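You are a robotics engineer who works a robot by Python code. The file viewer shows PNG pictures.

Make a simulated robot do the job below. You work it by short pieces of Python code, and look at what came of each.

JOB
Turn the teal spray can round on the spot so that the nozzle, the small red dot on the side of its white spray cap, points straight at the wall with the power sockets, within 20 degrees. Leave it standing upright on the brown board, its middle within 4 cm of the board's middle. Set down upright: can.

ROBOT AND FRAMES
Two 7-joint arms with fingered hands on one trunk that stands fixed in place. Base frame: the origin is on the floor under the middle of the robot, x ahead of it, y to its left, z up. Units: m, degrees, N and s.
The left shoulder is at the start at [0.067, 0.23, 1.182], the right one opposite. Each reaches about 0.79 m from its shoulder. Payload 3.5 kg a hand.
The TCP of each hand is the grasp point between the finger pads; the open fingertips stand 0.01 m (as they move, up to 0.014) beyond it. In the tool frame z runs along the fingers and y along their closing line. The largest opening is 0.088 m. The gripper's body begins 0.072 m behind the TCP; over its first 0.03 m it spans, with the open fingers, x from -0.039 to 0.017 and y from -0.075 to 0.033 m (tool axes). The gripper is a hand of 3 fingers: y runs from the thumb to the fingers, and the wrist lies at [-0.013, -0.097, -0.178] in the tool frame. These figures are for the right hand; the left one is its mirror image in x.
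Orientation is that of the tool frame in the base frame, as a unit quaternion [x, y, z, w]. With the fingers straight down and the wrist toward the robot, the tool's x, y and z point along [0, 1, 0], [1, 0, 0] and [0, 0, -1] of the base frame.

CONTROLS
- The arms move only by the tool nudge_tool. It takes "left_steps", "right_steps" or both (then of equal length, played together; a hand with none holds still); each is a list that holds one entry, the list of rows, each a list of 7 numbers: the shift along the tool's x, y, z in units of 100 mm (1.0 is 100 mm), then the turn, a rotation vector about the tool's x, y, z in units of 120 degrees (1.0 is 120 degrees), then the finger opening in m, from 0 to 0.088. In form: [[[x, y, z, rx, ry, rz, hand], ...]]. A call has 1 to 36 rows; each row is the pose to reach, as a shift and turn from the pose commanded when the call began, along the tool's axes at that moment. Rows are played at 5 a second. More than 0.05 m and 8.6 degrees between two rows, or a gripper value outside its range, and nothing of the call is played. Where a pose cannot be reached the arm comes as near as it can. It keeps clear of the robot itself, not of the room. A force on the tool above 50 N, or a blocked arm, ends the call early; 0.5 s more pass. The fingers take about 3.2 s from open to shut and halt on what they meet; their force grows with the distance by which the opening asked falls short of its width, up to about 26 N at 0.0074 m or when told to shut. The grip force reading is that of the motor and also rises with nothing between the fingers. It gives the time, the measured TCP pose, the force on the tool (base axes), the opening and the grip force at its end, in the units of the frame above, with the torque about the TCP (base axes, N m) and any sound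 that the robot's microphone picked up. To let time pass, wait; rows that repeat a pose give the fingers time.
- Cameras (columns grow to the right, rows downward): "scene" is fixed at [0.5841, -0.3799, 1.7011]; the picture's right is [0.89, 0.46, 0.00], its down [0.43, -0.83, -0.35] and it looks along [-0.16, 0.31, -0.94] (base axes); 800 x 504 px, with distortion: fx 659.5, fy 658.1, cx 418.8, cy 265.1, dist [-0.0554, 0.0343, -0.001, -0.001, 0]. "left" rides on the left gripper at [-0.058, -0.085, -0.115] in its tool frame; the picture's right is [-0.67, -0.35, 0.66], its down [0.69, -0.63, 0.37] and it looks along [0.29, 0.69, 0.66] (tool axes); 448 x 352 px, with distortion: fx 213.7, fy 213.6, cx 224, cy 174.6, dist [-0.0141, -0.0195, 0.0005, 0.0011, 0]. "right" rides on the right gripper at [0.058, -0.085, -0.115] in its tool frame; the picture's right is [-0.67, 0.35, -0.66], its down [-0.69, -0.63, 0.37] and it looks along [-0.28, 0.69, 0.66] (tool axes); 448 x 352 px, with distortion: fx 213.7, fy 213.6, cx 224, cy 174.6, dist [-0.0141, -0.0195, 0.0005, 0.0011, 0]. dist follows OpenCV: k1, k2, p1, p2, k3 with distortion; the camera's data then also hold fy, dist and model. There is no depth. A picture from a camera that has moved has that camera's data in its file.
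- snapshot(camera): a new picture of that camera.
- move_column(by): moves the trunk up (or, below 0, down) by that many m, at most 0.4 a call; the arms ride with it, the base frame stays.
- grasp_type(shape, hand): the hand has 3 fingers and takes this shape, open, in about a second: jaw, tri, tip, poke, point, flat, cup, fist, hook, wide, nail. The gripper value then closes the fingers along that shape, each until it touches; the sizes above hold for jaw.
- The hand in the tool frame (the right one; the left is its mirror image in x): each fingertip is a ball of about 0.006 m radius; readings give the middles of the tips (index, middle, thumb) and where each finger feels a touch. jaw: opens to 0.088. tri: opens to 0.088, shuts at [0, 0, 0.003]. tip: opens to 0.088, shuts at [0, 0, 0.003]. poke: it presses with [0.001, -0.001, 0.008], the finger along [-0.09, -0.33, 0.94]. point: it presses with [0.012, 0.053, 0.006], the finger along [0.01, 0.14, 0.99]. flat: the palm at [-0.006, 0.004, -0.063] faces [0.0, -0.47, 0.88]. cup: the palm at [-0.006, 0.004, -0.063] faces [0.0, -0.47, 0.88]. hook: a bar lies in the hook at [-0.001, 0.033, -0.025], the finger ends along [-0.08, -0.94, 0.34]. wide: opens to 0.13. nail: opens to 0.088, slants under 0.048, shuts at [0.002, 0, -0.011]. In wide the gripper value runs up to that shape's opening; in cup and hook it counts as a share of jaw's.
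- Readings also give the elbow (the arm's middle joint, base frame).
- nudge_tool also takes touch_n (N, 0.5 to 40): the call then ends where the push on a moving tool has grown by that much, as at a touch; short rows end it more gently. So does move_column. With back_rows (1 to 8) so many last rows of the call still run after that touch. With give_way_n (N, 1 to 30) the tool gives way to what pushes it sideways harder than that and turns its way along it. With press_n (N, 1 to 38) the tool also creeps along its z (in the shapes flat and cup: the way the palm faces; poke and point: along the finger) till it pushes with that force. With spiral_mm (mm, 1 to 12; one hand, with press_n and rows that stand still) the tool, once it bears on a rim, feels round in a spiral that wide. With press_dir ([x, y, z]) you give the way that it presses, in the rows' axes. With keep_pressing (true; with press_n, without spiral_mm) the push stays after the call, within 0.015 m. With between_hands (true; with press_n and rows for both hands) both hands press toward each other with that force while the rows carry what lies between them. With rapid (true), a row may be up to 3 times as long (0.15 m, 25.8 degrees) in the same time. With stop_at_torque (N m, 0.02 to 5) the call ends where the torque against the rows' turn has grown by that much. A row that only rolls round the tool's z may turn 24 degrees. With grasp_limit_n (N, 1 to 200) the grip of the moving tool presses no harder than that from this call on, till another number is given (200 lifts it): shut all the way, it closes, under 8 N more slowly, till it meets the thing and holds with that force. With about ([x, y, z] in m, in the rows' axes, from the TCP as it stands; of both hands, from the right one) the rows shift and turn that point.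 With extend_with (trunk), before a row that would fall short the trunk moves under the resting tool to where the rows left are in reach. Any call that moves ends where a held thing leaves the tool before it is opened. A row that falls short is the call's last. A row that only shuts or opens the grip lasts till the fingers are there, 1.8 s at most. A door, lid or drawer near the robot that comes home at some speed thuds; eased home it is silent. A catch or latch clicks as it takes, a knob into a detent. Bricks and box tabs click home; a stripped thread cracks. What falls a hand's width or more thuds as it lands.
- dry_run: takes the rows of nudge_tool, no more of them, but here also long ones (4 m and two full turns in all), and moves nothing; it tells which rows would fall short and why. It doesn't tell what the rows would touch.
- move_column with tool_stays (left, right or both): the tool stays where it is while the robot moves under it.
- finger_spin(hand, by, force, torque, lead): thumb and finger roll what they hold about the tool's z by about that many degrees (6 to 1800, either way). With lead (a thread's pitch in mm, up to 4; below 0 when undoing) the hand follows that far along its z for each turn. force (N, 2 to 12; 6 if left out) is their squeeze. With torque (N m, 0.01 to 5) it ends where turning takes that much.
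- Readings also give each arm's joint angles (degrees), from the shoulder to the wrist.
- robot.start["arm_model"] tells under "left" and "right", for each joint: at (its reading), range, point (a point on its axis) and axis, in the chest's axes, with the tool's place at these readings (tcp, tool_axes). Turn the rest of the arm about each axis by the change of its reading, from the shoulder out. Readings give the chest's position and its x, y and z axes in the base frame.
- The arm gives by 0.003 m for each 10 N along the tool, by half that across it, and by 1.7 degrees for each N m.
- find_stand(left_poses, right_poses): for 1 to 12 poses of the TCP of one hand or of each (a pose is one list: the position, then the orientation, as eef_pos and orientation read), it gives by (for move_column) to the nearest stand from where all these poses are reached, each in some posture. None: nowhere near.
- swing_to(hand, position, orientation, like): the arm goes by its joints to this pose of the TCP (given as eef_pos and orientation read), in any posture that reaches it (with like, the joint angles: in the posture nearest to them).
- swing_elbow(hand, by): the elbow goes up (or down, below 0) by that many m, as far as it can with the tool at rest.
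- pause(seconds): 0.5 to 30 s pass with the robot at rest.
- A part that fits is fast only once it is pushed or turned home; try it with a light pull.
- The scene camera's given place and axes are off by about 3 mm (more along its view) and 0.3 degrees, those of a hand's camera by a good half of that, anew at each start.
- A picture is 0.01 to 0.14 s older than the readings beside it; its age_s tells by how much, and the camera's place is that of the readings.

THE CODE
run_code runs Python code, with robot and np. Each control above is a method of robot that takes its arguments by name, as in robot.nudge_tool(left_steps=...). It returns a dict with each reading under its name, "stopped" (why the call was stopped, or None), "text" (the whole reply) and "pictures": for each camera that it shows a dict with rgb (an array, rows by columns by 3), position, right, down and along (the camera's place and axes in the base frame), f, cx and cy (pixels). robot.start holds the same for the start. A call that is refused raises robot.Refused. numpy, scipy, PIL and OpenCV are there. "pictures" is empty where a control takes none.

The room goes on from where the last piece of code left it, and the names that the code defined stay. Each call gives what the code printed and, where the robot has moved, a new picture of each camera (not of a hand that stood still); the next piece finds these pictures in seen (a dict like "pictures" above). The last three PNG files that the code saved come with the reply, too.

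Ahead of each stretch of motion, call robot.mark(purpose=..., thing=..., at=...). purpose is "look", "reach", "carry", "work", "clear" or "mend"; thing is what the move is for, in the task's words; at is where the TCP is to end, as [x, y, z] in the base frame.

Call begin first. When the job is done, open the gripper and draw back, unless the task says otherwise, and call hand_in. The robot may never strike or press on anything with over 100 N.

Request:
begin()

```text
The code runs in /workdir/runs/start0.
clock: 0.0
left_eef_pos: [0.4679, -0.0117, 1.177]
left_orientation: [0.707, 0.707, 0.0, -0.001]
left_force: [0.8, -0.4, 0.5]
left_wrist_torque: [0.0, -0.02, 0.02]
left_grip_width: 0.0875
left_grip_force: 0.1
left_shape: jaw
left_fingertips: [[-0.0052, 0.0487, 0.002], [0.0096, 0.0493, 0.0034], [0.0005, -0.0496, 0.0006]]
left_joint angles: [140.3, 44.4, -97.0, 101.7, -108.9, 86.3, -119.4]
left_elbow: [0.2812, 0.2755, 1.393]
right_eef_pos: [0.3761, -0.4161, 1.034]
right_orientation: [0.707, 0.707, 0.0, 0.0]
right_force: [-0.6, -1.2, 0.4]
right_wrist_torque: [-0.02, 0.03, 0.03]
right_grip_width: 0.0876
right_grip_force: 0.1
right_shape: jaw
right_fingertips: [[0.0045, 0.0492, 0.001], [-0.0089, 0.05, 0.0027], [-0.0006, -0.0499, 0.0013]]
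right_joint angles: [-31.2, 87.9, 48.8, 128.3, 101.8, -77.8, 54.1]
right_elbow: [0.0173, -0.5426, 1.1712]
trunk travel left (down, up): [-0.232, 0.223]
chest position: [0.0132, -0.0018, 1.1553]
chest axes: [[0.991, 0.0, -0.1342], [0.0002, 1.0, 0.0016], [0.1342, -0.0016, 0.991]]
at 0 s; pictures: scene, right, left
```

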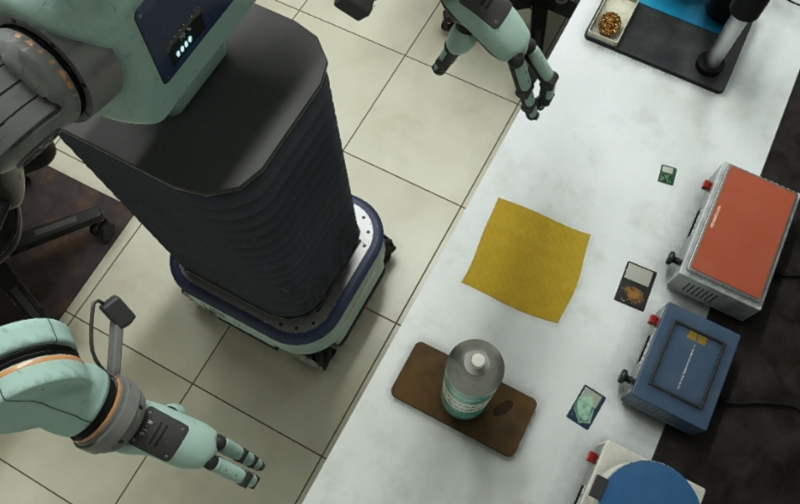

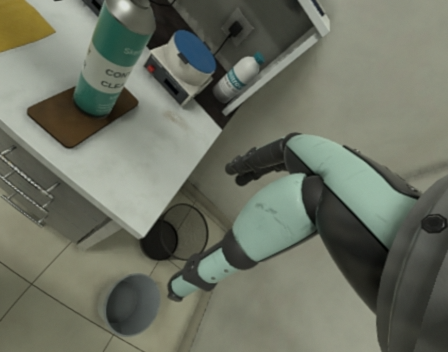

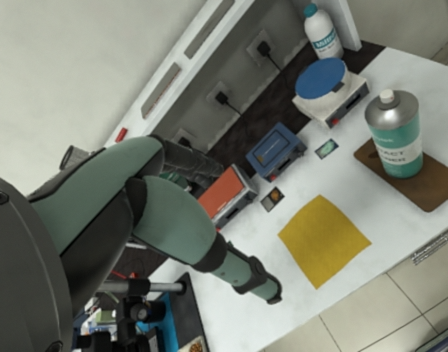

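```python
from PIL import Image
import cv2
P=robot.start['pictures']
for k,v in P.items():
    print(k,{a:b for a,b in v.items() if a!='rgb'})
def crop(p,box,s,name):
    im=Image.fromarray(np.asarray(p['rgb']).astype('uint8')).crop(box)
    im=im.resize((im.width*s,im.height*s),Image.BICUBIC); im.save(name)
crop(P['scene'],(380,320,550,470),6,'a.png')
crop(P['left'],(340,70,448,220),6,'b.png')
crop(P['right'],(10,0,190,160),5,'c.png')
print(robot.start['arm_model'])
```

```text
scene {'position': array([ 0.5841, -0.3799,  1.7011]), 'right': array([0.8871, 0.4616, 0.    ]), 'down': array([ 0.432 , -0.8302, -0.3523]), 'along': array([-0.1626,  0.3125, -0.9359]), 'f': 659.5, 'cx': 418.8, 'cy': 265.1, 'fy': 658.1, 'dist': array([-0.0554,  0.0343, -0.001 , -0.001 ,  0.    ]), 'model': 'radial', 'age_s': 0.102}
right {'position': array([ 0.2934, -0.3581,  1.1498]), 'right': array([ 0.3502, -0.6694,  0.6551]), 'down': array([-0.6289, -0.6865, -0.3652]), 'along': array([ 0.6941, -0.2841, -0.6613]), 'f': 213.7, 'cx': 224.0, 'cy': 174.6, 'fy': 213.6, 'dist': array([-0.0141, -0.0195,  0.0005,  0.0011,  0.    ]), 'model': 'radial', 'age_s': 0.094}
left {'position': array([ 0.3823, -0.0688,  1.2937]), 'right': array([-0.3474, -0.671 , -0.655 ]), 'down': array([-0.6315,  0.6837, -0.3656]), 'along': array([ 0.6932,  0.2867, -0.6614]), 'f': 213.7, 'cx': 224.0, 'cy': 174.6, 'fy': 213.6, 'dist': array([-0.0141, -0.0195,  0.0005,  0.0011,  0.    ]), 'model': 'radial', 'age_s': 0.092}
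{'left': {'at': [140.25, 44.38, -97.0, 101.66, -108.86, 86.27, -119.42], 'range': [[-66.0, 170.0], [-23.0, 147.0], [-147.0, 147.0], [2.0, 144.0], [-164.0, 164.0], [-164.0, 164.0], [-172.0, 172.0]], 'point': [[0.0374, 0.1748, 0.0007], [0.0501, 0.2319, 0.0343], [0.1013, 0.2531, 0.1056], [0.232, 0.2761, 0.2719], [0.2741, 0.1903, 0.2797], [0.3249, 0.0052, 0.2486], [0.3636, 0.0051, 0.2096]], 'axis': [[0.0004, -0.9558, -0.294], [-0.7702, -0.1878, 0.6095], [-0.5672, -0.2355, -0.7892], [0.7289, 0.3027, -0.6141], [-0.261, 0.9521, 0.1595], [0.1842, 0.4276, 0.885], [-0.7037, 0.0021, 0.7105]], 'slides': [False, False, False, False, False, False, False], 'tcp': [0.4447, -0.0079, 0.0855], 'tool_axes': [[0.0004, 1.0, -0.0026], [0.9909, -0.0001, 0.1343], [0.1343, -0.0026, -0.9909]]}, 'right': {'at': [-31.19, 87.94, 48.79, 128.31, 101.75, -77.8, 54.15], 'range': [[-66.0, 170.0], [-23.0, 147.0], [-147.0, 147.0], [2.0, 144.0], [-164.0, 164.0], [-164.0, 164.0], [-172.0, 172.0]], 'point': [[0.0374, -0.1712, 0.0012], [0.027, -0.2377, 0.0041], [0.0116, -0.3267, 0.005], [0.0024, -0.539, 0.0168], [0.0917, -0.5196, 0.0461], [0.2543, -0.4249, 0.0951], [0.293, -0.425, 0.056]], 'axis': [[-0.0008, -0.9549, 0.297], [-0.8565, 0.154, 0.4927], [-0.1709, -0.9852, 0.0108], [-0.3234, 0.0665, 0.9439], [0.8363, 0.4869, 0.2522], [0.8507, -0.5066, 0.1403], [0.704, -0.0018, -0.7103]], 'slides': [False, False, False, False, False, False, False], 'tcp': [0.3742, -0.4127, -0.0681], 'tool_axes': [[-0.0002, 1.0, -0.0028], [0.9909, 0.0006, 0.1348], [0.1348, -0.0028, -0.9909]]}}
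at 0 s; pictures: a.png, b.png, c.png
```

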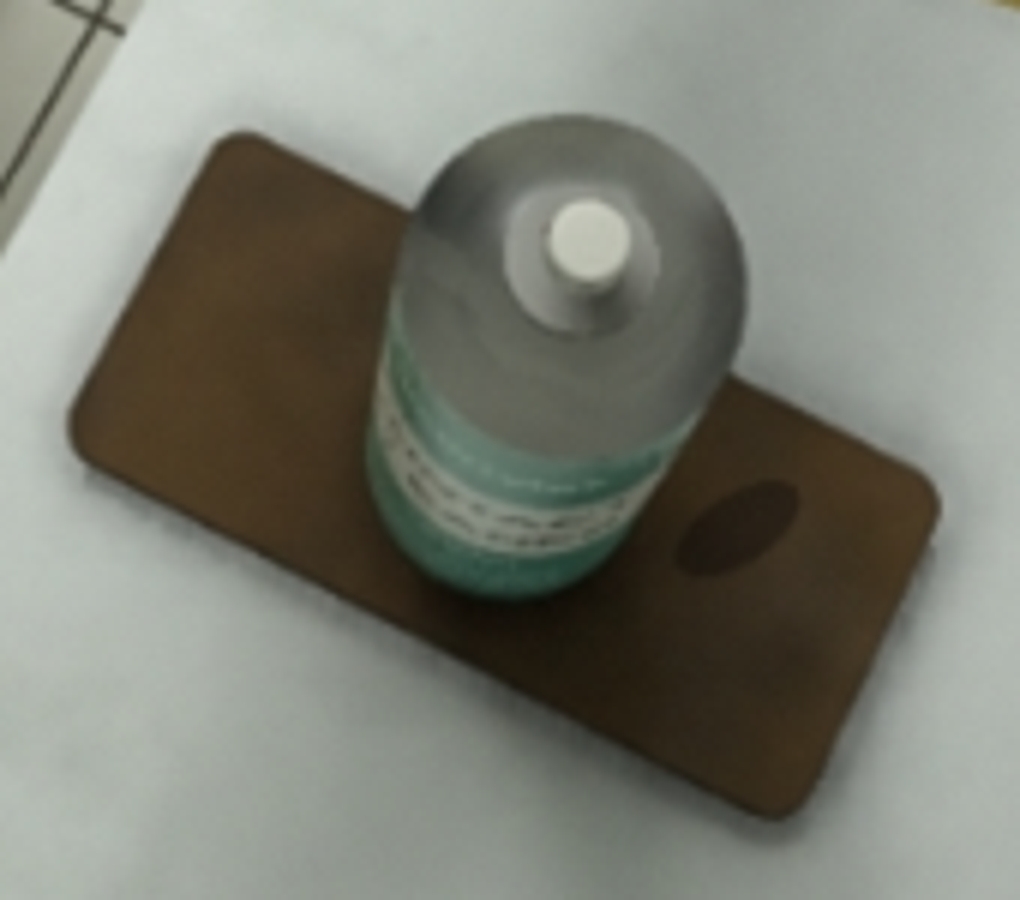

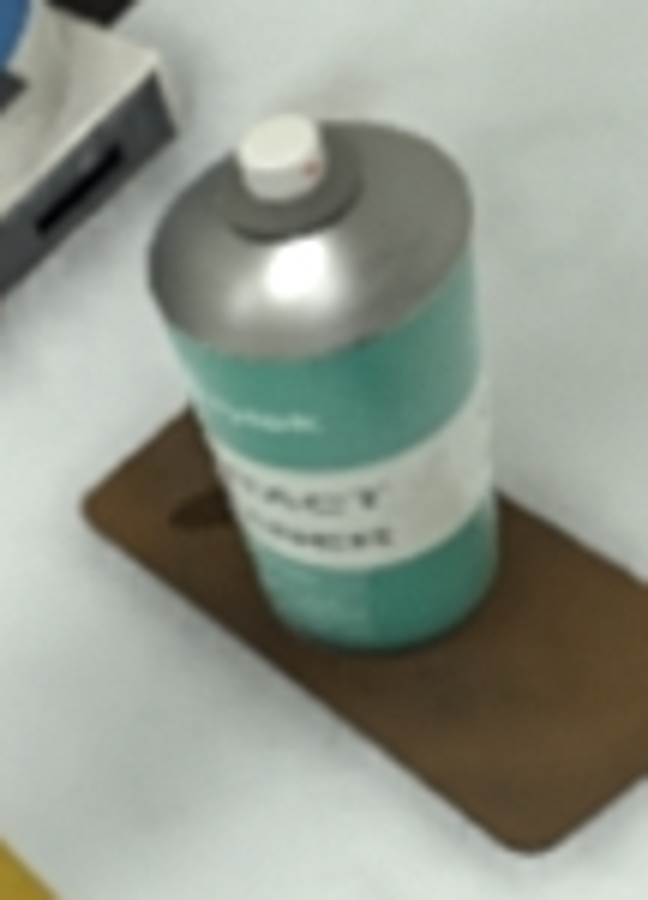

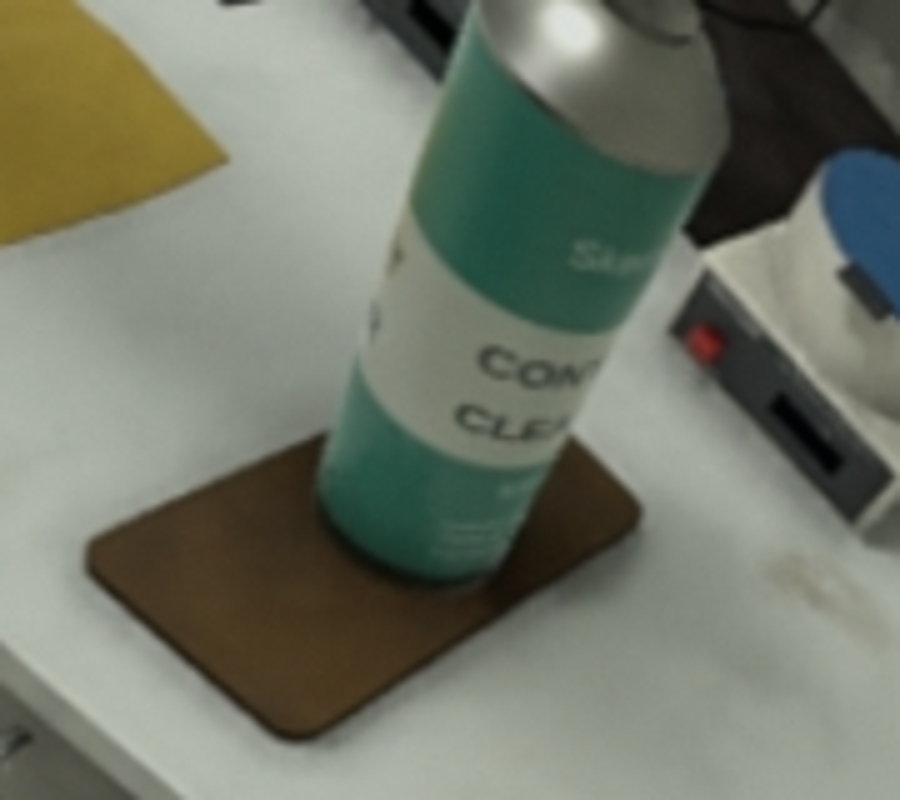

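```python
from scipy.spatial.transform import Rotation as Rot
from scipy.optimize import least_squares
def K(p): return np.array([[p['f'],0,p['cx']],[0,p.get('fy',p['f']),p['cy']],[0,0,1.]])
def Rm(p): return np.array([p['right'],p['down'],p['along']])
def ray(p,uv):
    n=cv2.undistortPoints(np.array([[uv]],float),K(p),np.array(p['dist']))[0,0]
    d=Rm(p).T@np.array([n[0],n[1],1]); return np.array(p['position']),d/np.linalg.norm(d)
def proj(p,X):
    X=np.atleast_2d(X).astype(float); c=(X-p['position'])@Rm(p).T
    return cv2.projectPoints(c,np.zeros(3),np.zeros(3),K(p),np.array(p['dist']))[0][:,0]
def tri(obs):
    A=np.zeros((3,3));b=np.zeros(3);rs=[]
    for p,uv in obs:
        o,d=ray(p,uv);M=np.eye(3)-np.outer(d,d);A+=M;b+=M@o;rs.append((o,M))
    X=np.linalg.solve(A,b);return X,[round(np.linalg.norm(M@(X-o)),4) for o,M in rs]
def onz(p,uv,z):
    o,d=ray(p,uv);return o+d*(z-o[2])/d[2]
S,L,R_=P['scene'],P['left'],P['right']
s=lambda u,v:(380+u/6-.5,320+v/6-.5)
l=lambda u,v:(340+u/6-.5,70+v/6-.5)
r=lambda u,v:(10+u/5-.5,v/5-.5)
np.set_printoptions(precision=4,suppress=True)
print('cap top',tri([(S,s(590,238)),(L,l(279,143))]))
print('board near-left',tri([(S,s(236,132)),(R_,r(86,552))]))
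print('board near-right',tri([(S,s(72,440)),(R_,r(297,738))]))
print('board far-right',tri([(S,s(785,815)),(R_,r(641,512))]))
print('board far-left',tri([(S,s(937,490)),(L,l(82,508))]))
print('board near-left',tri([(S,s(236,132)),(R_,r(86,552)),(L,l(528,852))]))
print('cloth',tri([(S,(558,322)),(R_,r(228,158)),(L,(320,194))]))
print('cloth',tri([(S,(462,283)),(L,(371,243))]))
crop(L,(375,82,399,108),36,'a.png')
crop(L,(130,0,448,230),4,'b.png')
crop(R_,(100,0,340,150),5,'c.png')
```

```text
cap top (array([ 0.5709, -0.2117,  1.0022]), [np.float64(0.0024), np.float64(0.0024)])
board near-left (array([ 0.4758, -0.1715,  0.7652]), [np.float64(0.0015), np.float64(0.0015)])
board near-right (array([ 0.476 , -0.2548,  0.764 ]), [np.float64(0.0022), np.float64(0.0022)])
board far-right (array([ 0.6621, -0.2542,  0.7642]), [np.float64(0.0035), np.float64(0.0035)])
board far-left (array([ 0.6659, -0.1693,  0.7545]), [np.float64(0.0028), np.float64(0.0028)])
board near-left (array([ 0.4765, -0.1686,  0.7595]), [np.float64(0.0031), np.float64(0.0018), np.float64(0.0021)])
cloth (array([ 0.6451, -0.045 ,  0.7542]), [np.float64(0.0034), np.float64(0.0021), np.float64(0.0022)])
cloth (array([ 0.4913, -0.052 ,  0.738 ]), [np.float64(0.0024), np.float64(0.0024)])
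at 0 s; pictures: a.png, b.png, c.png
```

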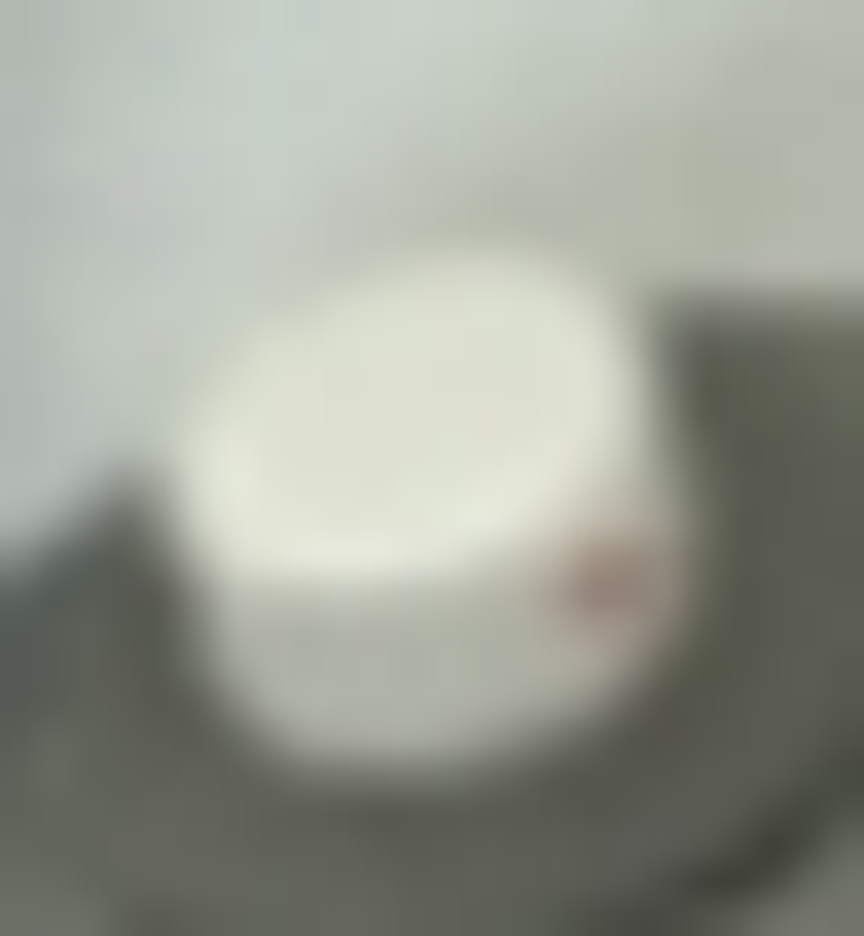

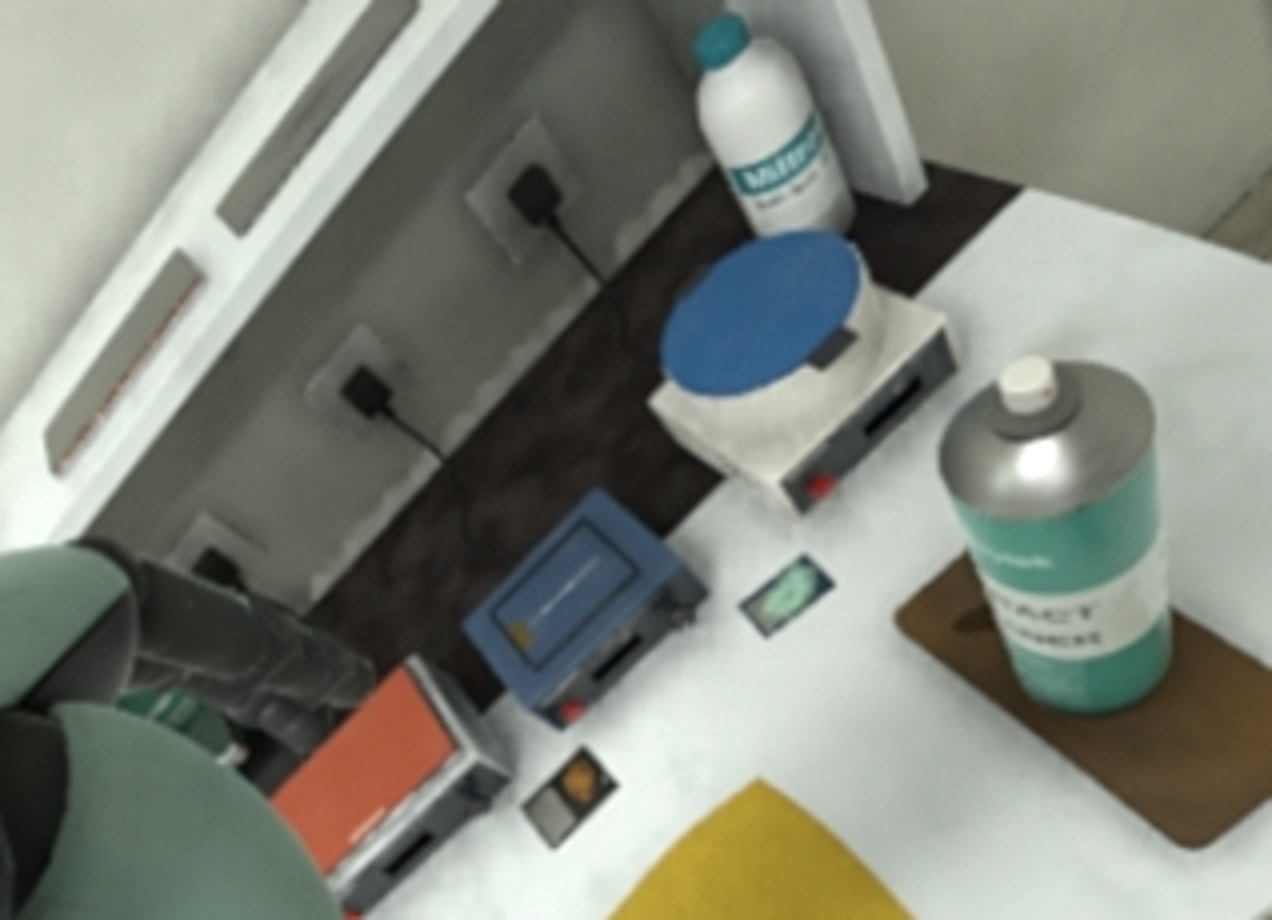

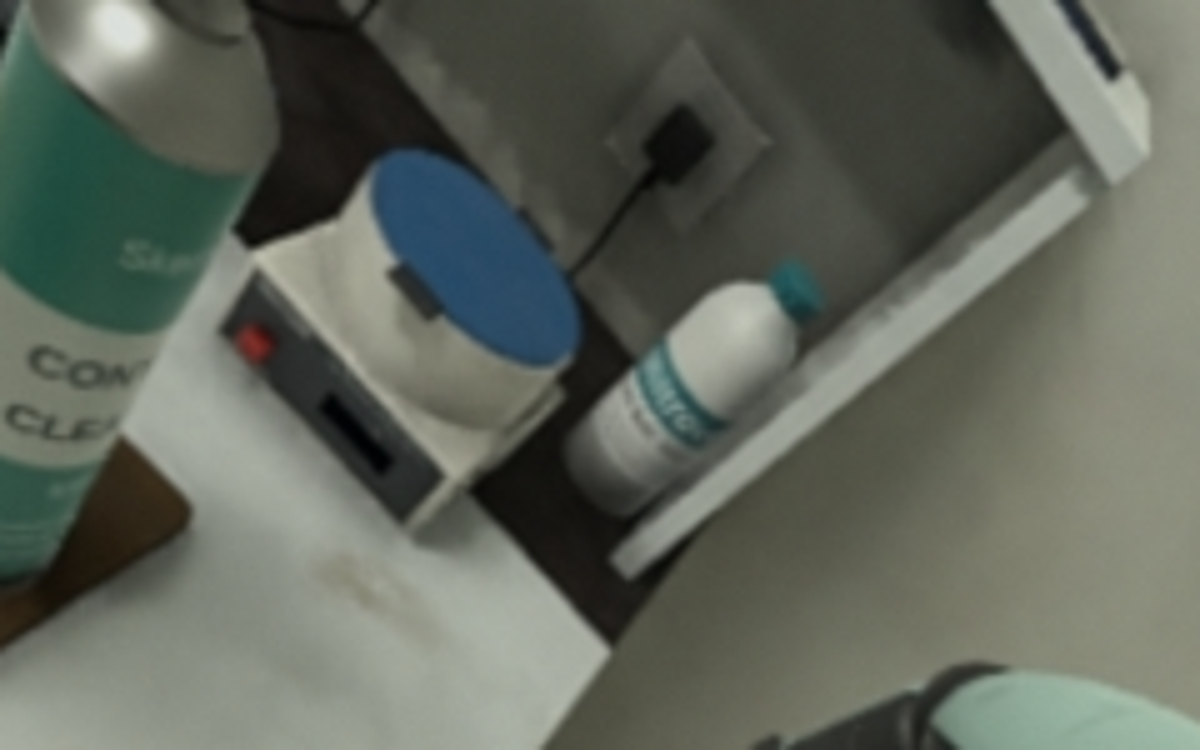

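```python
zt=0.752
b=lambda u,v:(130+u/4-.5,v/4-.5)
print('wall foot',onz(L,b(305,612),zt),onz(L,b(712,168),zt))
print('edge',onz(S,(304,503),zt),onz(S,(579,2),zt))
print('rear mat',onz(S,(652,458),zt),onz(S,(799,80),zt))
# circles
def circ_res(p,pts,cx,cy,z,rad):
    out=[]
    for uv in pts:
        X=onz(p,uv,z); out.append(np.hypot(X[0]-cx,X[1]-cy)-rad)
    return out
shS=[s(*a) for a in [(575,115),(660,137),(725,200),(748,290),(728,375),(660,440),(570,460),(480,432),(420,370),(400,290),(420,200),(490,135)]]
shL=[l(*a) for a in [(150,265),(172,325),(230,355),(300,358),(380,333),(445,285),(473,215),(450,155),(390,123)]]
shR=[r(*a) for a in [(478,20),(510,75),(560,122),(620,160),(680,176)]]
f=lambda x:circ_res(S,shS,*x)+circ_res(L,shL,*x)+circ_res(R_,shR,*x)
o=least_squares(f,[.57,-.21,.96,.033]);print('shoulder',o.x,np.abs(o.fun).max())
for nm,p,pts in (('S',S,shS),('L',L,shL),('R',R_,shR)):
    oo=least_squares(lambda x:circ_res(p,pts,x[0],x[1],o.x[2],x[2]),[.57,-.21,.033]);print(nm,oo.x)
btS=[s(*a) for a in [(368,470),(395,545),(445,587),(505,600),(570,585),(620,540)]]
btL=[l(*a) for a in [(280,618),(320,645),(380,652),(440,635),(485,595),(498,560)]]
btR=[r(*a) for a in [(318,490),(340,535),(385,568),(440,582),(490,570)]]
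f=lambda x:circ_res(S,btS,*x)+circ_res(L,btL,*x)+circ_res(R_,btR,*x)
o2=least_squares(f,[.57,-.21,.76,.033]);print('bottom',o2.x,np.abs(o2.fun).max())
# nozzle
a=lambda u,v:(375+u/36-.5,82+v/36-.5)
top=[a(*q) for q in [(180,470),(240,565),(350,580),(480,550),(590,470),(635,380),(590,285),(480,245),(350,290),(240,360)]]
oo=least_squares(lambda x:circ_res(L,top,x[0],x[1],1.002,x[2]),[.57,-.21,.008]);print('cap',oo.x)
c=oo.x
o_,d_=ray(L,a(603,585))
for rad in (c[2]-.0005,c[2],c[2]+.0005,c[2]+.001):
    A=d_[0]**2+d_[1]**2;B=2*((o_[:2]-c[:2])@d_[:2]);C=((o_[:2]-c[:2])**2).sum()-rad**2
    t=(-B-np.sqrt(B*B-4*A*C))/2/A;X=o_+t*d_;print(rad,X,np.degrees(np.arctan2(X[1]-c[1],X[0]-c[0])))
```

```text
wall foot [1.1346 0.192  0.752 ] [ 1.1326 -0.3916  0.752 ]
edge [ 0.4409 -0.4435  0.752 ] [0.4417 0.5302 0.752 ]
rear mat [ 0.8424 -0.1689  0.752 ] [0.8512 0.5533 0.752 ]
shoulder [ 0.5705 -0.2116  0.9674  0.0329] 0.0033142616705542985
S [ 0.5697 -0.2146  0.033 ]
L [ 0.5709 -0.2091  0.0334]
R [ 0.5718 -0.2098  0.0329]
bottom [ 0.5711 -0.2099  0.7796  0.036 ] 0.0036478383760986666
cap [ 0.5734 -0.2105  0.0072]
0.006731441347494194 [ 0.5667 -0.2113  0.9949] -173.32433510909928
0.007231441347494195 [ 0.5662 -0.2109  0.9958] -177.08193039366657
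0.007731441347494195 [ 0.5657 -0.2105  0.9966] 179.81146813393343
0.008231441347494196 [ 0.5652 -0.2101  0.9974] 177.1856348832669
at 0 s; pictures: none, as the robot has not moved
```

```python
C0=np.array([0.571,-0.211])
R0=np.array([[0,1,0],[1,0,0],[0,0,-1.]]).T
def Ry(yaw): return Rot.from_euler('z',yaw,degrees=True).as_matrix()@R0
st=robot.start
cmd={h:(np.array(st[h+'_eef_pos']),Rot.from_quat(st[h+'_orientation']).as_matrix()) for h in('left','right')}
def rows(h,poses):
    p0,Q0=cmd[h];out=[]
    for p,Q,w in poses:
        out.append([*map(float,Q0.T@(np.array(p)-p0)/.1),*map(float,Rot.from_matrix(Q0.T@Q).as_rotvec(degrees=True)/120),float(w)])
    return [out]
for h in('right','left'):
  for y0,sg in [(-90,1),(-60,1),(-30,1),(0,1),(150,-1),(120,-1),(90,-1),(60,-1),(30,-1),(0,-1)]:
    ps=[([*C0,1.06],Ry(y0),.088),([*C0,.955],Ry(y0),.088)]+[([*C0,.96],Ry(y0+sg*k),.088) for k in range(15,181,15)]
    try:
        d=robot.dry_run(**{h+'_steps':rows(h,ps)});print(h,y0,sg,d['text'][:700],'\n')
    except robot.Refused as e: print(h,y0,e)
```

```text
right -90 1 every row is in reach
right fingertips at the last pose, as now bent (base frame): [[0.565, -0.161, 0.959], [0.579, -0.16, 0.958], [0.57, -0.26, 0.96]] 

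right -60 1 every row is in reach
right fingertips at the last pose, as now bent (base frame): [[0.541, -0.17, 0.959], [0.553, -0.162, 0.958], [0.595, -0.253, 0.96]] 

right -30 1 right hand would fall short: row 14 (row 14: joint 4, 5, 6 at its end (1 is at the shoulder); short by 0.002 m and 4.0 degrees; another posture of the arm reaches the last pose; with extend_with the robot looks for a place from which the rows are in reach)
right fingertips at the last pose, as now bent (base frame): [[0.525, -0.19, 0.959], [0.531, -0.177, 0.958], [0.613, -0.235, 0.96]] 

right 0 1 right hand would fall short: row 12, 13, 14 (row 12: joint 4, 5, 6 at its end (1 is at the shoulder); short by 0.002 m and 4.0 degrees; the last pose is in reach with the trunk moved by -0.15 m; with extend_with the robot looks for a place from which the rows are in reach)
right fingertips at the last pose, as now bent (base frame): [[0.521, -0.215, 0.959], [0.52, -0.201, 0.958], [0.62, -0.21, 0.96]] 

right 150 -1 right hand would fall short: row 1, 2, 3 (row 1: joint 5 at its end (1 is at the shoulder); short by 0.07 m and 37.0 degrees; another posture of the arm reaches the last pose; with extend_with the robot looks for a place from which the rows are in reach)
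right fingertips at the last pose, as now bent (base frame): [[0.615, -0.23, 0.959], [0.609, -0.243, 0.958], [0.527, -0.185, 0.96]] 

right 120 -1 right hand would fall short: row 1 (row 1: joint 5 at its end (1 is at the shoulder); short by 0.003 m and 2.0 degrees; another posture of the arm reaches the last pose; with extend_with the robot looks for a place from which the rows are in reach)
right fingertips at the last pose, as now bent (base frame): [[0.599, -0.25, 0.959], [0.587, -0.258, 0.958], [0.545, -0.166, 0.96]] 

right 90 -1 every row is in reach
right fingertips at the last pose, as now bent (base frame): [[0.575, -0.259, 0.959], [0.561, -0.26, 0.958], [0.57, -0.16, 0.96]] 

right 60 -1 right hand would fall short: row 14 (row 14: the arm would meet the robot's body; short by 0.001 m and 12.0 degrees; another posture of the arm reaches the last pose; with extend_with the robot looks for a place from which the rows are in reach)
right fingertips at the last pose, as now bent (base frame): [[0.55, -0.255, 0.959], [0.537, -0.249, 0.958], [0.595, -0.166, 0.96]] 

right 30 -1 right hand would fall short: row 12, 13, 14 (row 12: the arm would meet the robot's body; short by 0.001 m and 12.0 degrees; another posture of the arm reaches the last pose; with extend_with the robot looks for a place from which the rows are in reach)
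right fingertips at the last pose, as now bent (base frame): [[0.53, -0.239, 0.959], [0.522, -0.227, 0.958], [0.613, -0.185, 0.96]] 

right 0 -1 right hand would fall short: row 10, 11, 12, 13, 14 (row 10: the arm would meet the robot's body; short by 0.002 m and 12.0 degrees; the last pose is in reach with the trunk moved by -0.15 m; with extend_with the robot looks for a place from which the rows are in reach)
right fingertips at the last pose, as now bent (base frame): [[0.521, -0.215, 0.959], [0.52, -0.201, 0.958], [0.62, -0.21, 0.96]] 

left -90 1 left hand would fall short: row 1, 2, 3, 4, 5, 7, 8, 9, 10, 11, 12, 13, 14 (row 1: joint 7 at its end (1 is at the shoulder); short by 0.11 m and 39.0 degrees; no clear posture reaches the last pose from here; with extend_with the robot looks for a place from which the rows are in reach)
left fingertips at the last pose, as now bent (base frame): [[0.574, -0.161, 0.96], [0.56, -0.16, 0.959], [0.569, -0.26, 0.962]] 

left -60 1 left hand would fall short: row 1, 2, 3, 5, 6, 7, 8, 9, 10, 11, 12, 13, 14 (row 1: joint 7 at its end (1 is at the shoulder); short by 0.051 m and 13.0 degrees; no clear posture reaches the last pose from here; with extend_with the robot looks for a place from which the rows are in reach)
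left fingertips at the last pose, as now bent (base frame): [[0.549, -0.165, 0.96], [0.536, -0.171, 0.959], [0.594, -0.253, 0.962]] 

left -30 1 left hand would fall short: row 4, 5, 6, 7, 8, 9, 10, 11, 12, 13, 14 (row 4: the arm would meet the robot's body; short by 0.0 m and 15.0 degrees; no clear posture reaches the last pose from here; with extend_with the robot looks for a place from which the rows are in reach)
left fingertips at the last pose, as now bent (base frame): [[0.529, -0.181, 0.96], [0.521, -0.193, 0.959], [0.612, -0.235, 0.961]] 

left 0 1 left hand would fall short: row 1, 2, 3, 4, 5, 6, 7, 8, 9, 10, 11, 12, 13, 14 (row 1: the arm would meet the robot's body; short by 0.031 m and 0.0 degrees; no clear posture reaches the last pose from here; with extend_with the robot looks for a place from which the rows are in reach)
left fingertips at the last pose, as now bent (base frame): [[0.52, -0.205, 0.96], [0.519, -0.219, 0.959], [0.619, -0.21, 0.961]] 

left 150 -1 left hand would fall short: row 1, 2, 3, 4, 5, 6, 7, 8, 9, 10, 11, 12, 13 (row 1: the arm would meet the robot's body; short by 0.16 m and 95.0 degrees; another posture of the arm reaches the last pose; with extend_with the robot looks for a place from which the rows are in reach)
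left fingertips at the last pose, as now bent (base frame): [[0.609, -0.239, 0.961], [0.617, -0.227, 0.959], [0.526, -0.185, 0.961]] 

left 120 -1 left hand would fall short: row 1, 2, 3, 4, 5, 6, 7, 8, 9, 10, 11, 14 (row 1: the arm would meet the robot's body; short by 0.146 m and 69.0 degrees; another posture of the arm reaches the last pose; with extend_with the robot looks for a place from which the rows are in reach)
left fingertips at the last pose, as now bent (base frame): [[0.589, -0.255, 0.961], [0.602, -0.249, 0.96], [0.544, -0.167, 0.961]] 

left 90 -1 left hand would fall short: row 1, 2, 3, 4, 5, 6, 7, 8, 9, 12, 13, 14 (row 1: the arm would meet the robot's body; short by 0.13 m and 46.0 degrees; the last pose is in reach with the trunk moved by -0.15 m; with extend_with the robot looks for a place from which the rows are in reach)
left fingertips at the last pose, as now bent (base frame): [[0.564, -0.259, 0.961], [0.578, -0.26, 0.96], [0.569, -0.16, 0.961]] 

left 60 -1 left hand would fall short: row 1, 2, 3, 4, 5, 6, 7, 10, 11, 12, 13, 14 (row 1: the arm would meet the robot's body; short by 0.107 m and 26.0 degrees; no clear posture reaches the last pose from here; with extend_with the robot looks for a place from which the rows are in reach)
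left fingertips at the last pose, as now bent (base frame): [[0.54, -0.25, 0.96], [0.552, -0.258, 0.96], [0.594, -0.167, 0.961]] 

left 30 -1 left hand would fall short: row 1, 2, 3, 4, 5, 8, 9, 10, 11, 12, 13, 14 (row 1: the arm would meet the robot's body; short by 0.073 m and 9.0 degrees; no clear posture reaches the last pose from here; with extend_with the robot looks for a place from which the rows are in reach)
left fingertips at the last pose, as now bent (base frame): [[0.524, -0.23, 0.96], [0.53, -0.243, 0.959], [0.612, -0.185, 0.961]] 

left 0 -1 left hand would fall short: row 1, 2, 3, 6, 7, 8, 9, 10, 11, 12, 13, 14 (row 1: the arm would meet the robot's body; short by 0.031 m and 0.0 degrees; no clear posture reaches the last pose from here; with extend_with the robot looks for a place from which the rows are in reach)
left fingertips at the last pose, as now bent (base frame): [[0.52, -0.205, 0.96], [0.519, -0.219, 0.959], [0.619, -0.21, 0.961]]
at 0 s; pictures: scene
```

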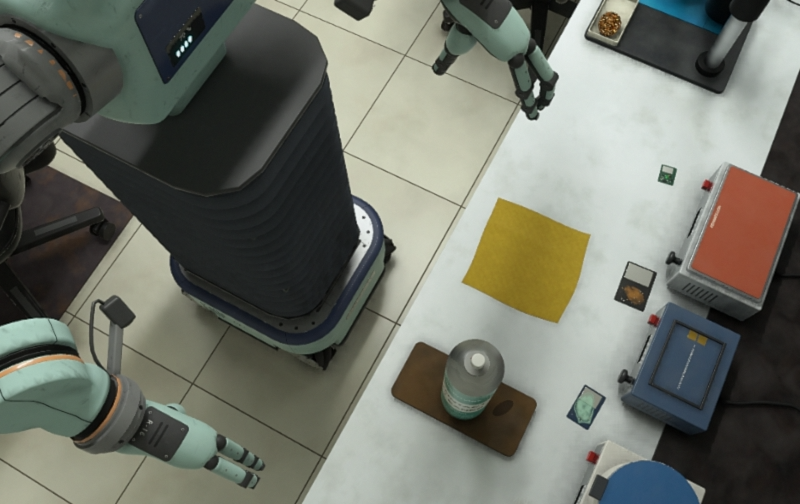

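```python
p0,Q0=cmd['right']
def tool_on_x(uv,x=0):
    o,d=ray(R_,uv);o=Q0.T@(o-p0);d=Q0.T@d;return o+d*(x-o[0])/d[0]
for uv in [(177,290),(200,272),(235,250),(270,222),(305,200)]: print('thumb',tool_on_x(uv),tool_on_x(uv,.005))
for uv in [(230,167),(255,160),(288,150),(340,160)]: print('index',tool_on_x(uv,.006))
print(proj(R_,[p0+Q0@np.array(t) for t in st['right_fingertips']]))
crop(R_,(150,110,400,320),4,'a.png')
def smooth(t): return t*t*(3-2*t)
Y0=-60
def bez(P_,t):
    P_=[np.array(q,float) for q in P_]
    while len(P_)>1: P_=[(1-t)*a+t*b for a,b in zip(P_[:-1],P_[1:])]
    return P_[0]
H=np.array([*C0,1.04])
N=14
ps=[]
for i in range(1,N+1):
    t=smooth(i/N)
    ps.append((bez([p0,[.45,-.34,1.065],[.56,-.222,1.075],H],t),Ry(Y0*t),.088))
print(robot.dry_run(right_steps=rows('right',ps))['text'])
ps2=[ps[6],ps[-1],([*C0,.951],Ry(Y0),.088)]+[([*C0,.96],Ry(Y0+k),.088) for k in range(8,193,8)]
print(robot.dry_run(right_steps=rows('right',ps2))['text'])
```

```text
thumb [ 0.     -0.0514 -0.0012] [ 0.005  -0.0541 -0.0111]
thumb [ 0.     -0.042  -0.0157] [ 0.005  -0.0455 -0.0243]
thumb [ 0.     -0.0321 -0.0376] [ 0.005  -0.0364 -0.0443]
thumb [-0.     -0.0198 -0.0557] [ 0.005  -0.0252 -0.0609]
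thumb [ 0.     -0.0123 -0.0731] [ 0.005  -0.0184 -0.0768]
index [0.006  0.0529 0.0018]
index [ 0.006   0.0399 -0.0316]
index [ 0.006   0.0291 -0.0616]
index [ 0.006  -0.0025 -0.0917]
[[230.3753 170.4569]
 [239.3699 181.0811]
 [176.8578 287.8558]]
every row is in reach
right fingertips at the last pose, as now bent (base frame): [[0.599, -0.25, 1.039], [0.587, -0.257, 1.038], [0.545, -0.166, 1.04]]
every row is in reach
right fingertips at the last pose, as now bent (base frame): [[0.533, -0.177, 0.959], [0.543, -0.167, 0.958], [0.603, -0.247, 0.96]]
at 0 s; pictures: scene, a.png
```

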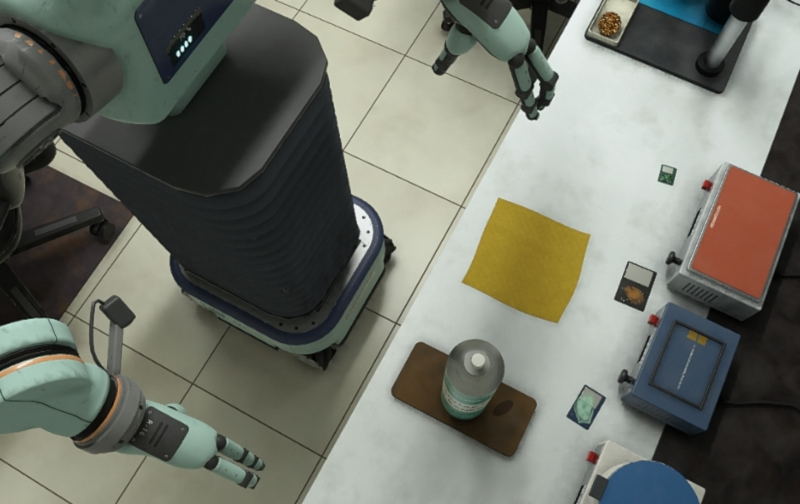

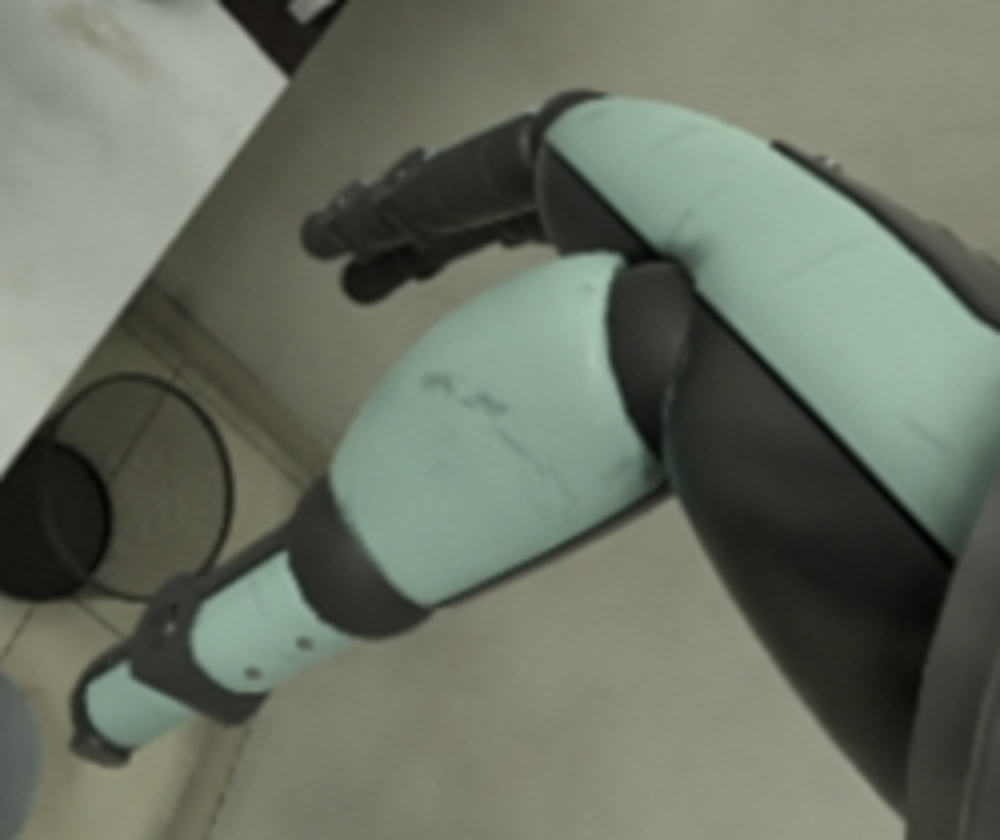

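```python
crop(S,(410,0,580,130),6,'a.png')
crop(S,(110,385,280,504),6,'b.png')
crop(L,(60,110,310,320),4,'c.png')
```

```text
at 0 s; pictures: a.png, b.png, c.png
```

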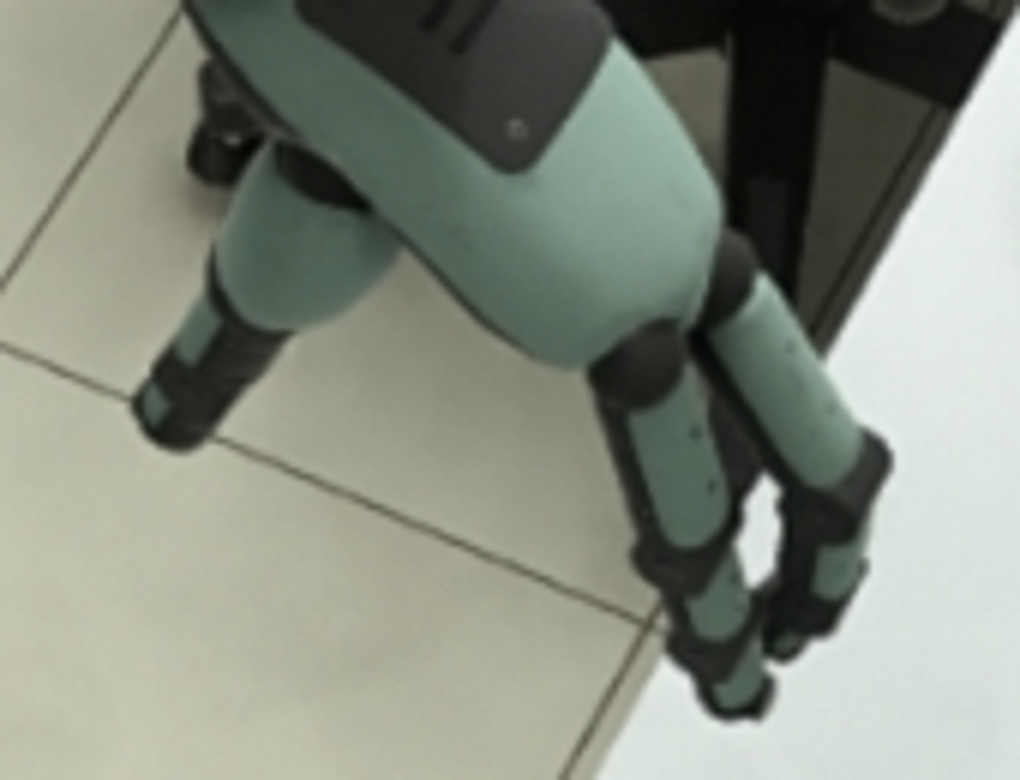

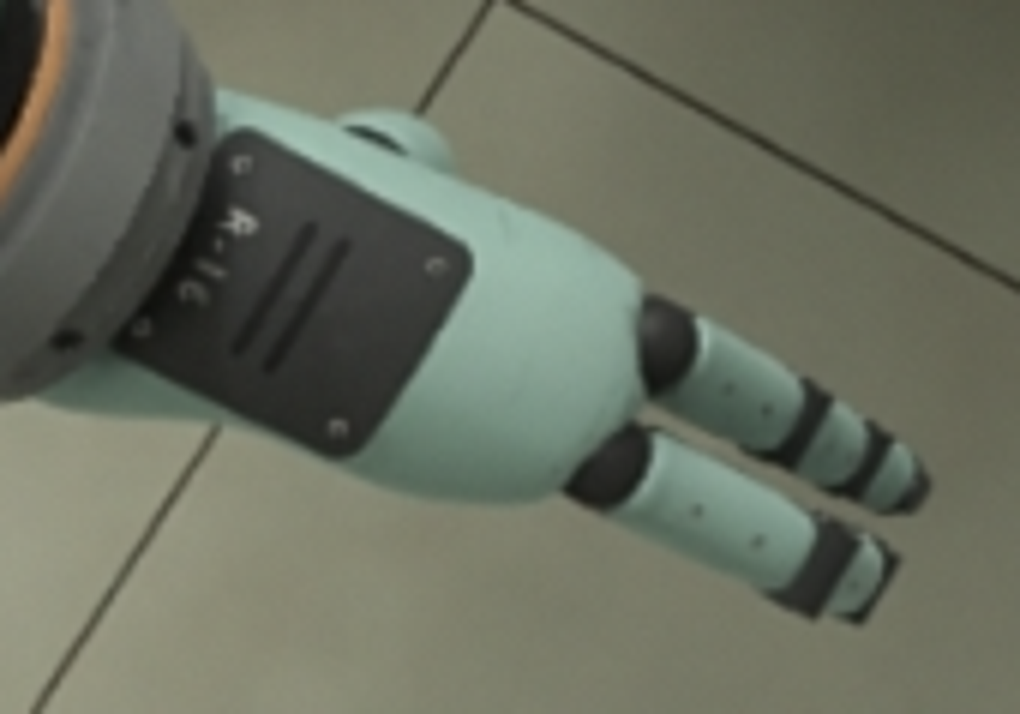

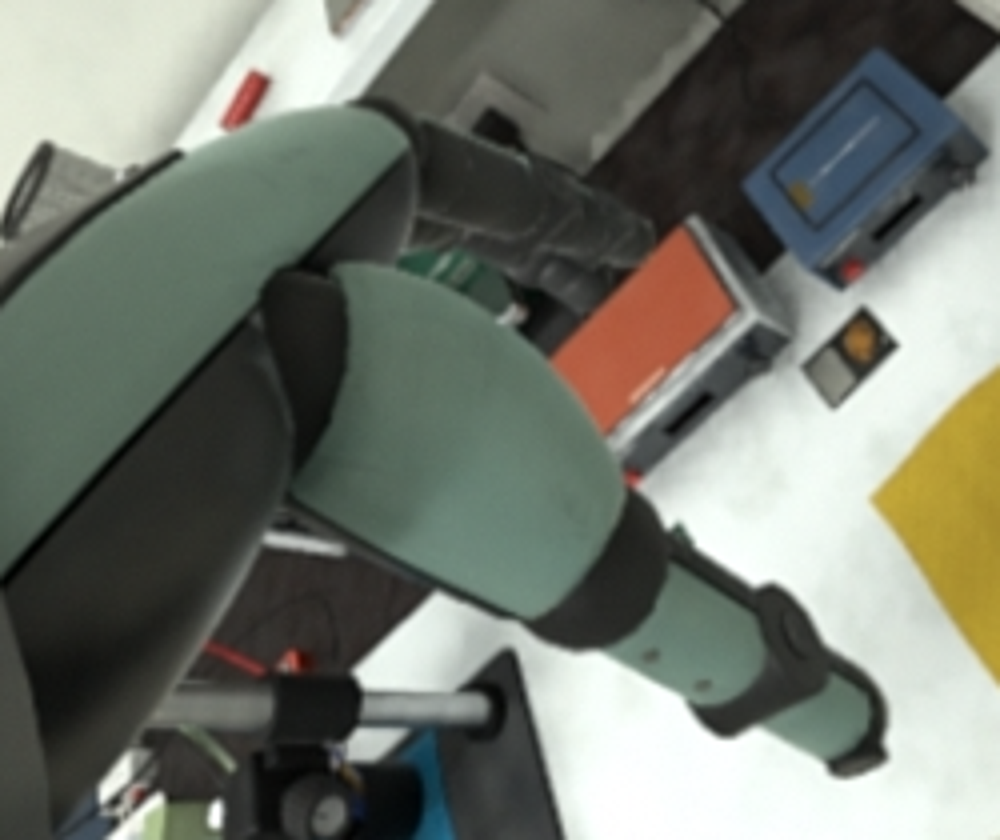

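```python
pl,Ql=cmd['left']
sa=lambda u,v:(410+u/6-.5,v/6-.5)
lc=lambda u,v:(60+u/4-.5,110+v/4-.5)
tp=proj(S,[pl+Ql@np.array(t) for t in st['left_fingertips']]);print((tp-[410,0]+.5)*6)
off=np.mean(tp-np.array([sa(733,690),sa(790,630),sa(172,415)]),0);print(off)
for nm,A,B in [('th tip',(172,415),(845,720)),('th ip',(215,360),(765,660)),('th mcp',(265,290),(600,570)),('th bulge',(305,240),(460,420)),('th base',(335,160),(290,370)),('idx mcp',(640,365),(375,160)),('idx pip',(688,550),(535,200)),('idx tip',(733,690),(630,238))]:
    X,e=tri([(S,np.array(sa(*A))+off),(L,lc(*B))]);print(nm,Ql.T@(X-pl),e)
# side grasps: tool z horizontal, thumb on the left (right hand): x up
def Rs(yaw,tilt): # tilt from straight down about closing line
    return Ry(yaw-90)@Rot.from_euler('y',tilt,degrees=True).as_matrix()
print(Rs(0,90))
for tilt in (30,45,60,90):
  for y0 in (-60,-30,0,30):
    ps=[([.45,-.3,1.05],Rs(y0,tilt),.088),([*C0,.93],Rs(y0,tilt),.088)]+[([*C0,.93],Rs(y0+k,tilt),.088) for k in range(15,181,15)]
    try:
        d=robot.dry_run(right_steps=rows('right',ps));print(tilt,y0,d['text'].split('\n')[0][:200])
    except robot.Refused as e: print(h,y0,e)
```

```text
[[743.1727 668.1845]
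 [782.8767 604.456 ]
 [199.2222 395.5712]]
[ 1.6818 -3.7105]
th tip [ 0.0028 -0.0531  0.0034] [np.float64(0.001), np.float64(0.001)]
th ip [ 0.0014 -0.0462 -0.0146] [np.float64(0.0001), np.float64(0.0001)]
th mcp [-0.0006 -0.0372 -0.0412] [np.float64(0.0016), np.float64(0.0016)]
th bulge [-0.0085 -0.0285 -0.0655] [np.float64(0.0014), np.float64(0.0014)]
th base [-0.0067 -0.026  -0.0824] [np.float64(0.0019), np.float64(0.0019)]
idx mcp [-0.0058  0.0233 -0.0661] [np.float64(0.0021), np.float64(0.0021)]
idx pip [-0.0064  0.037  -0.0314] [np.float64(0.0019), np.float64(0.0019)]
idx tip [-0.0039  0.0488  0.0016] [np.float64(0.0013), np.float64(0.0013)]
[[ 0.  0.  1.]
 [ 0. -1.  0.]
 [ 1.  0. -0.]]
30 -60 right hand would fall short: row 1, 2, 3, 4, 5, 6, 7, 8, 9, 10, 11, 12, 13, 14 (row 1: joint 2, 7 at its end (1 is at the shoulder); short by 0.076 m and 83.0 degrees; another posture of the arm reach
30 -30 right hand would fall short: row 1, 2, 3, 4, 5, 6, 7, 8, 9, 10, 11, 12, 13, 14 (row 1: joint 2, 7 at its end (1 is at the shoulder); short by 0.062 m and 55.0 degrees; another posture of the arm reach
30 0 right hand would fall short: row 1, 2, 3, 4, 5, 6, 7, 8, 9, 10, 11, 12, 13, 14 (row 1: joint 7 at its end (1 is at the shoulder); short by 0.039 m and 27.0 degrees; the last pose is in reach with the 
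30 30 right hand would fall short: row 2, 3, 4, 5, 6, 7, 8, 9, 10, 11, 12, 13, 14 (row 2: joint 1, 7 at its end (1 is at the shoulder); short by 0.167 m and 0.0 degrees; the last pose is in reach with the t
45 -60 right hand would fall short: row 1, 2, 3, 4, 5, 6, 7, 8, 9, 10, 11, 12, 13, 14 (row 1: joint 7 at its end (1 is at the shoulder); short by 0.082 m and 91.0 degrees; another posture of the arm reaches 
45 -30 right hand would fall short: row 1, 2, 3, 4, 5, 6, 7, 8, 9, 10, 11, 12, 13, 14 (row 1: joint 1, 7 at its end (1 is at the shoulder); short by 0.068 m and 61.0 degrees; the last pose is in reach with t
45 0 right hand would fall short: row 1, 2, 3, 4, 5, 6, 7, 8, 9, 10, 11, 12, 13, 14 (row 1: joint 7 at its end (1 is at the shoulder); short by 0.046 m and 34.0 degrees; the last pose is in reach with the 
45 30 right hand would fall short: row 1, 2, 3, 4, 5, 6, 7, 8, 9, 10, 11, 12, 13, 14 (row 1: joint 7 at its end (1 is at the shoulder); short by 0.013 m and 7.0 degrees; no clear posture reaches the last po
60 -60 right hand would fall short: row 1, 2, 3, 4, 5, 6, 7, 8, 9, 10, 11, 12, 13, 14 (row 1: joint 1, 4 at its end (1 is at the shoulder); short by 0.097 m and 109.0 degrees; another posture of the arm reac
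60 -30 right hand would fall short: row 1, 2, 3, 4, 5, 6, 7, 8, 9, 10, 11, 12, 13, 14 (row 1: joint 1, 4 at its end (1 is at the shoulder); short by 0.086 m and 80.0 degrees; the last pose is in reach with t
60 0 right hand would fall short: row 1, 2, 3, 4, 5, 6, 7, 8, 9, 10, 11, 12, 13, 14 (row 1: joint 1, 4 at its end (1 is at the shoulder); short by 0.059 m and 45.0 degrees; no clear posture reaches the las
60 30 right hand would fall short: row 1, 2, 10, 11, 12, 13, 14 (row 1: joint 4, 7 at its end (1 is at the shoulder); short by 0.022 m and 13.0 degrees; no clear posture reaches the last pose from here; wit
90 -60 right hand would fall short: row 1, 2, 3, 4, 5, 6, 7, 8, 9, 10, 11, 12, 13, 14 (row 1: joint 1, 4 at its end (1 is at the shoulder); short by 0.109 m and 125.0 degrees; another posture of the arm reac
90 -30 right hand would fall short: row 1, 2, 3, 4, 5, 6, 7, 13, 14 (row 1: joint 1, 4 at its end (1 is at the shoulder); short by 0.098 m and 98.0 degrees; the last pose is in reach with the trunk moved by 
90 0 right hand would fall short: row 1, 2, 3, 11, 12, 13, 14 (row 1: joint 1, 4 at its end (1 is at the shoulder); short by 0.072 m and 64.0 degrees; no clear posture reaches the last pose from here; with
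90 30 right hand would fall short: row 9, 10, 11, 12, 13, 14 (row 9: the arm is stretched; short by 0.001 m and 14.0 degrees; no clear posture reaches the last pose from here; with extend_with the robot loo
at 0 s; pictures: scene
```

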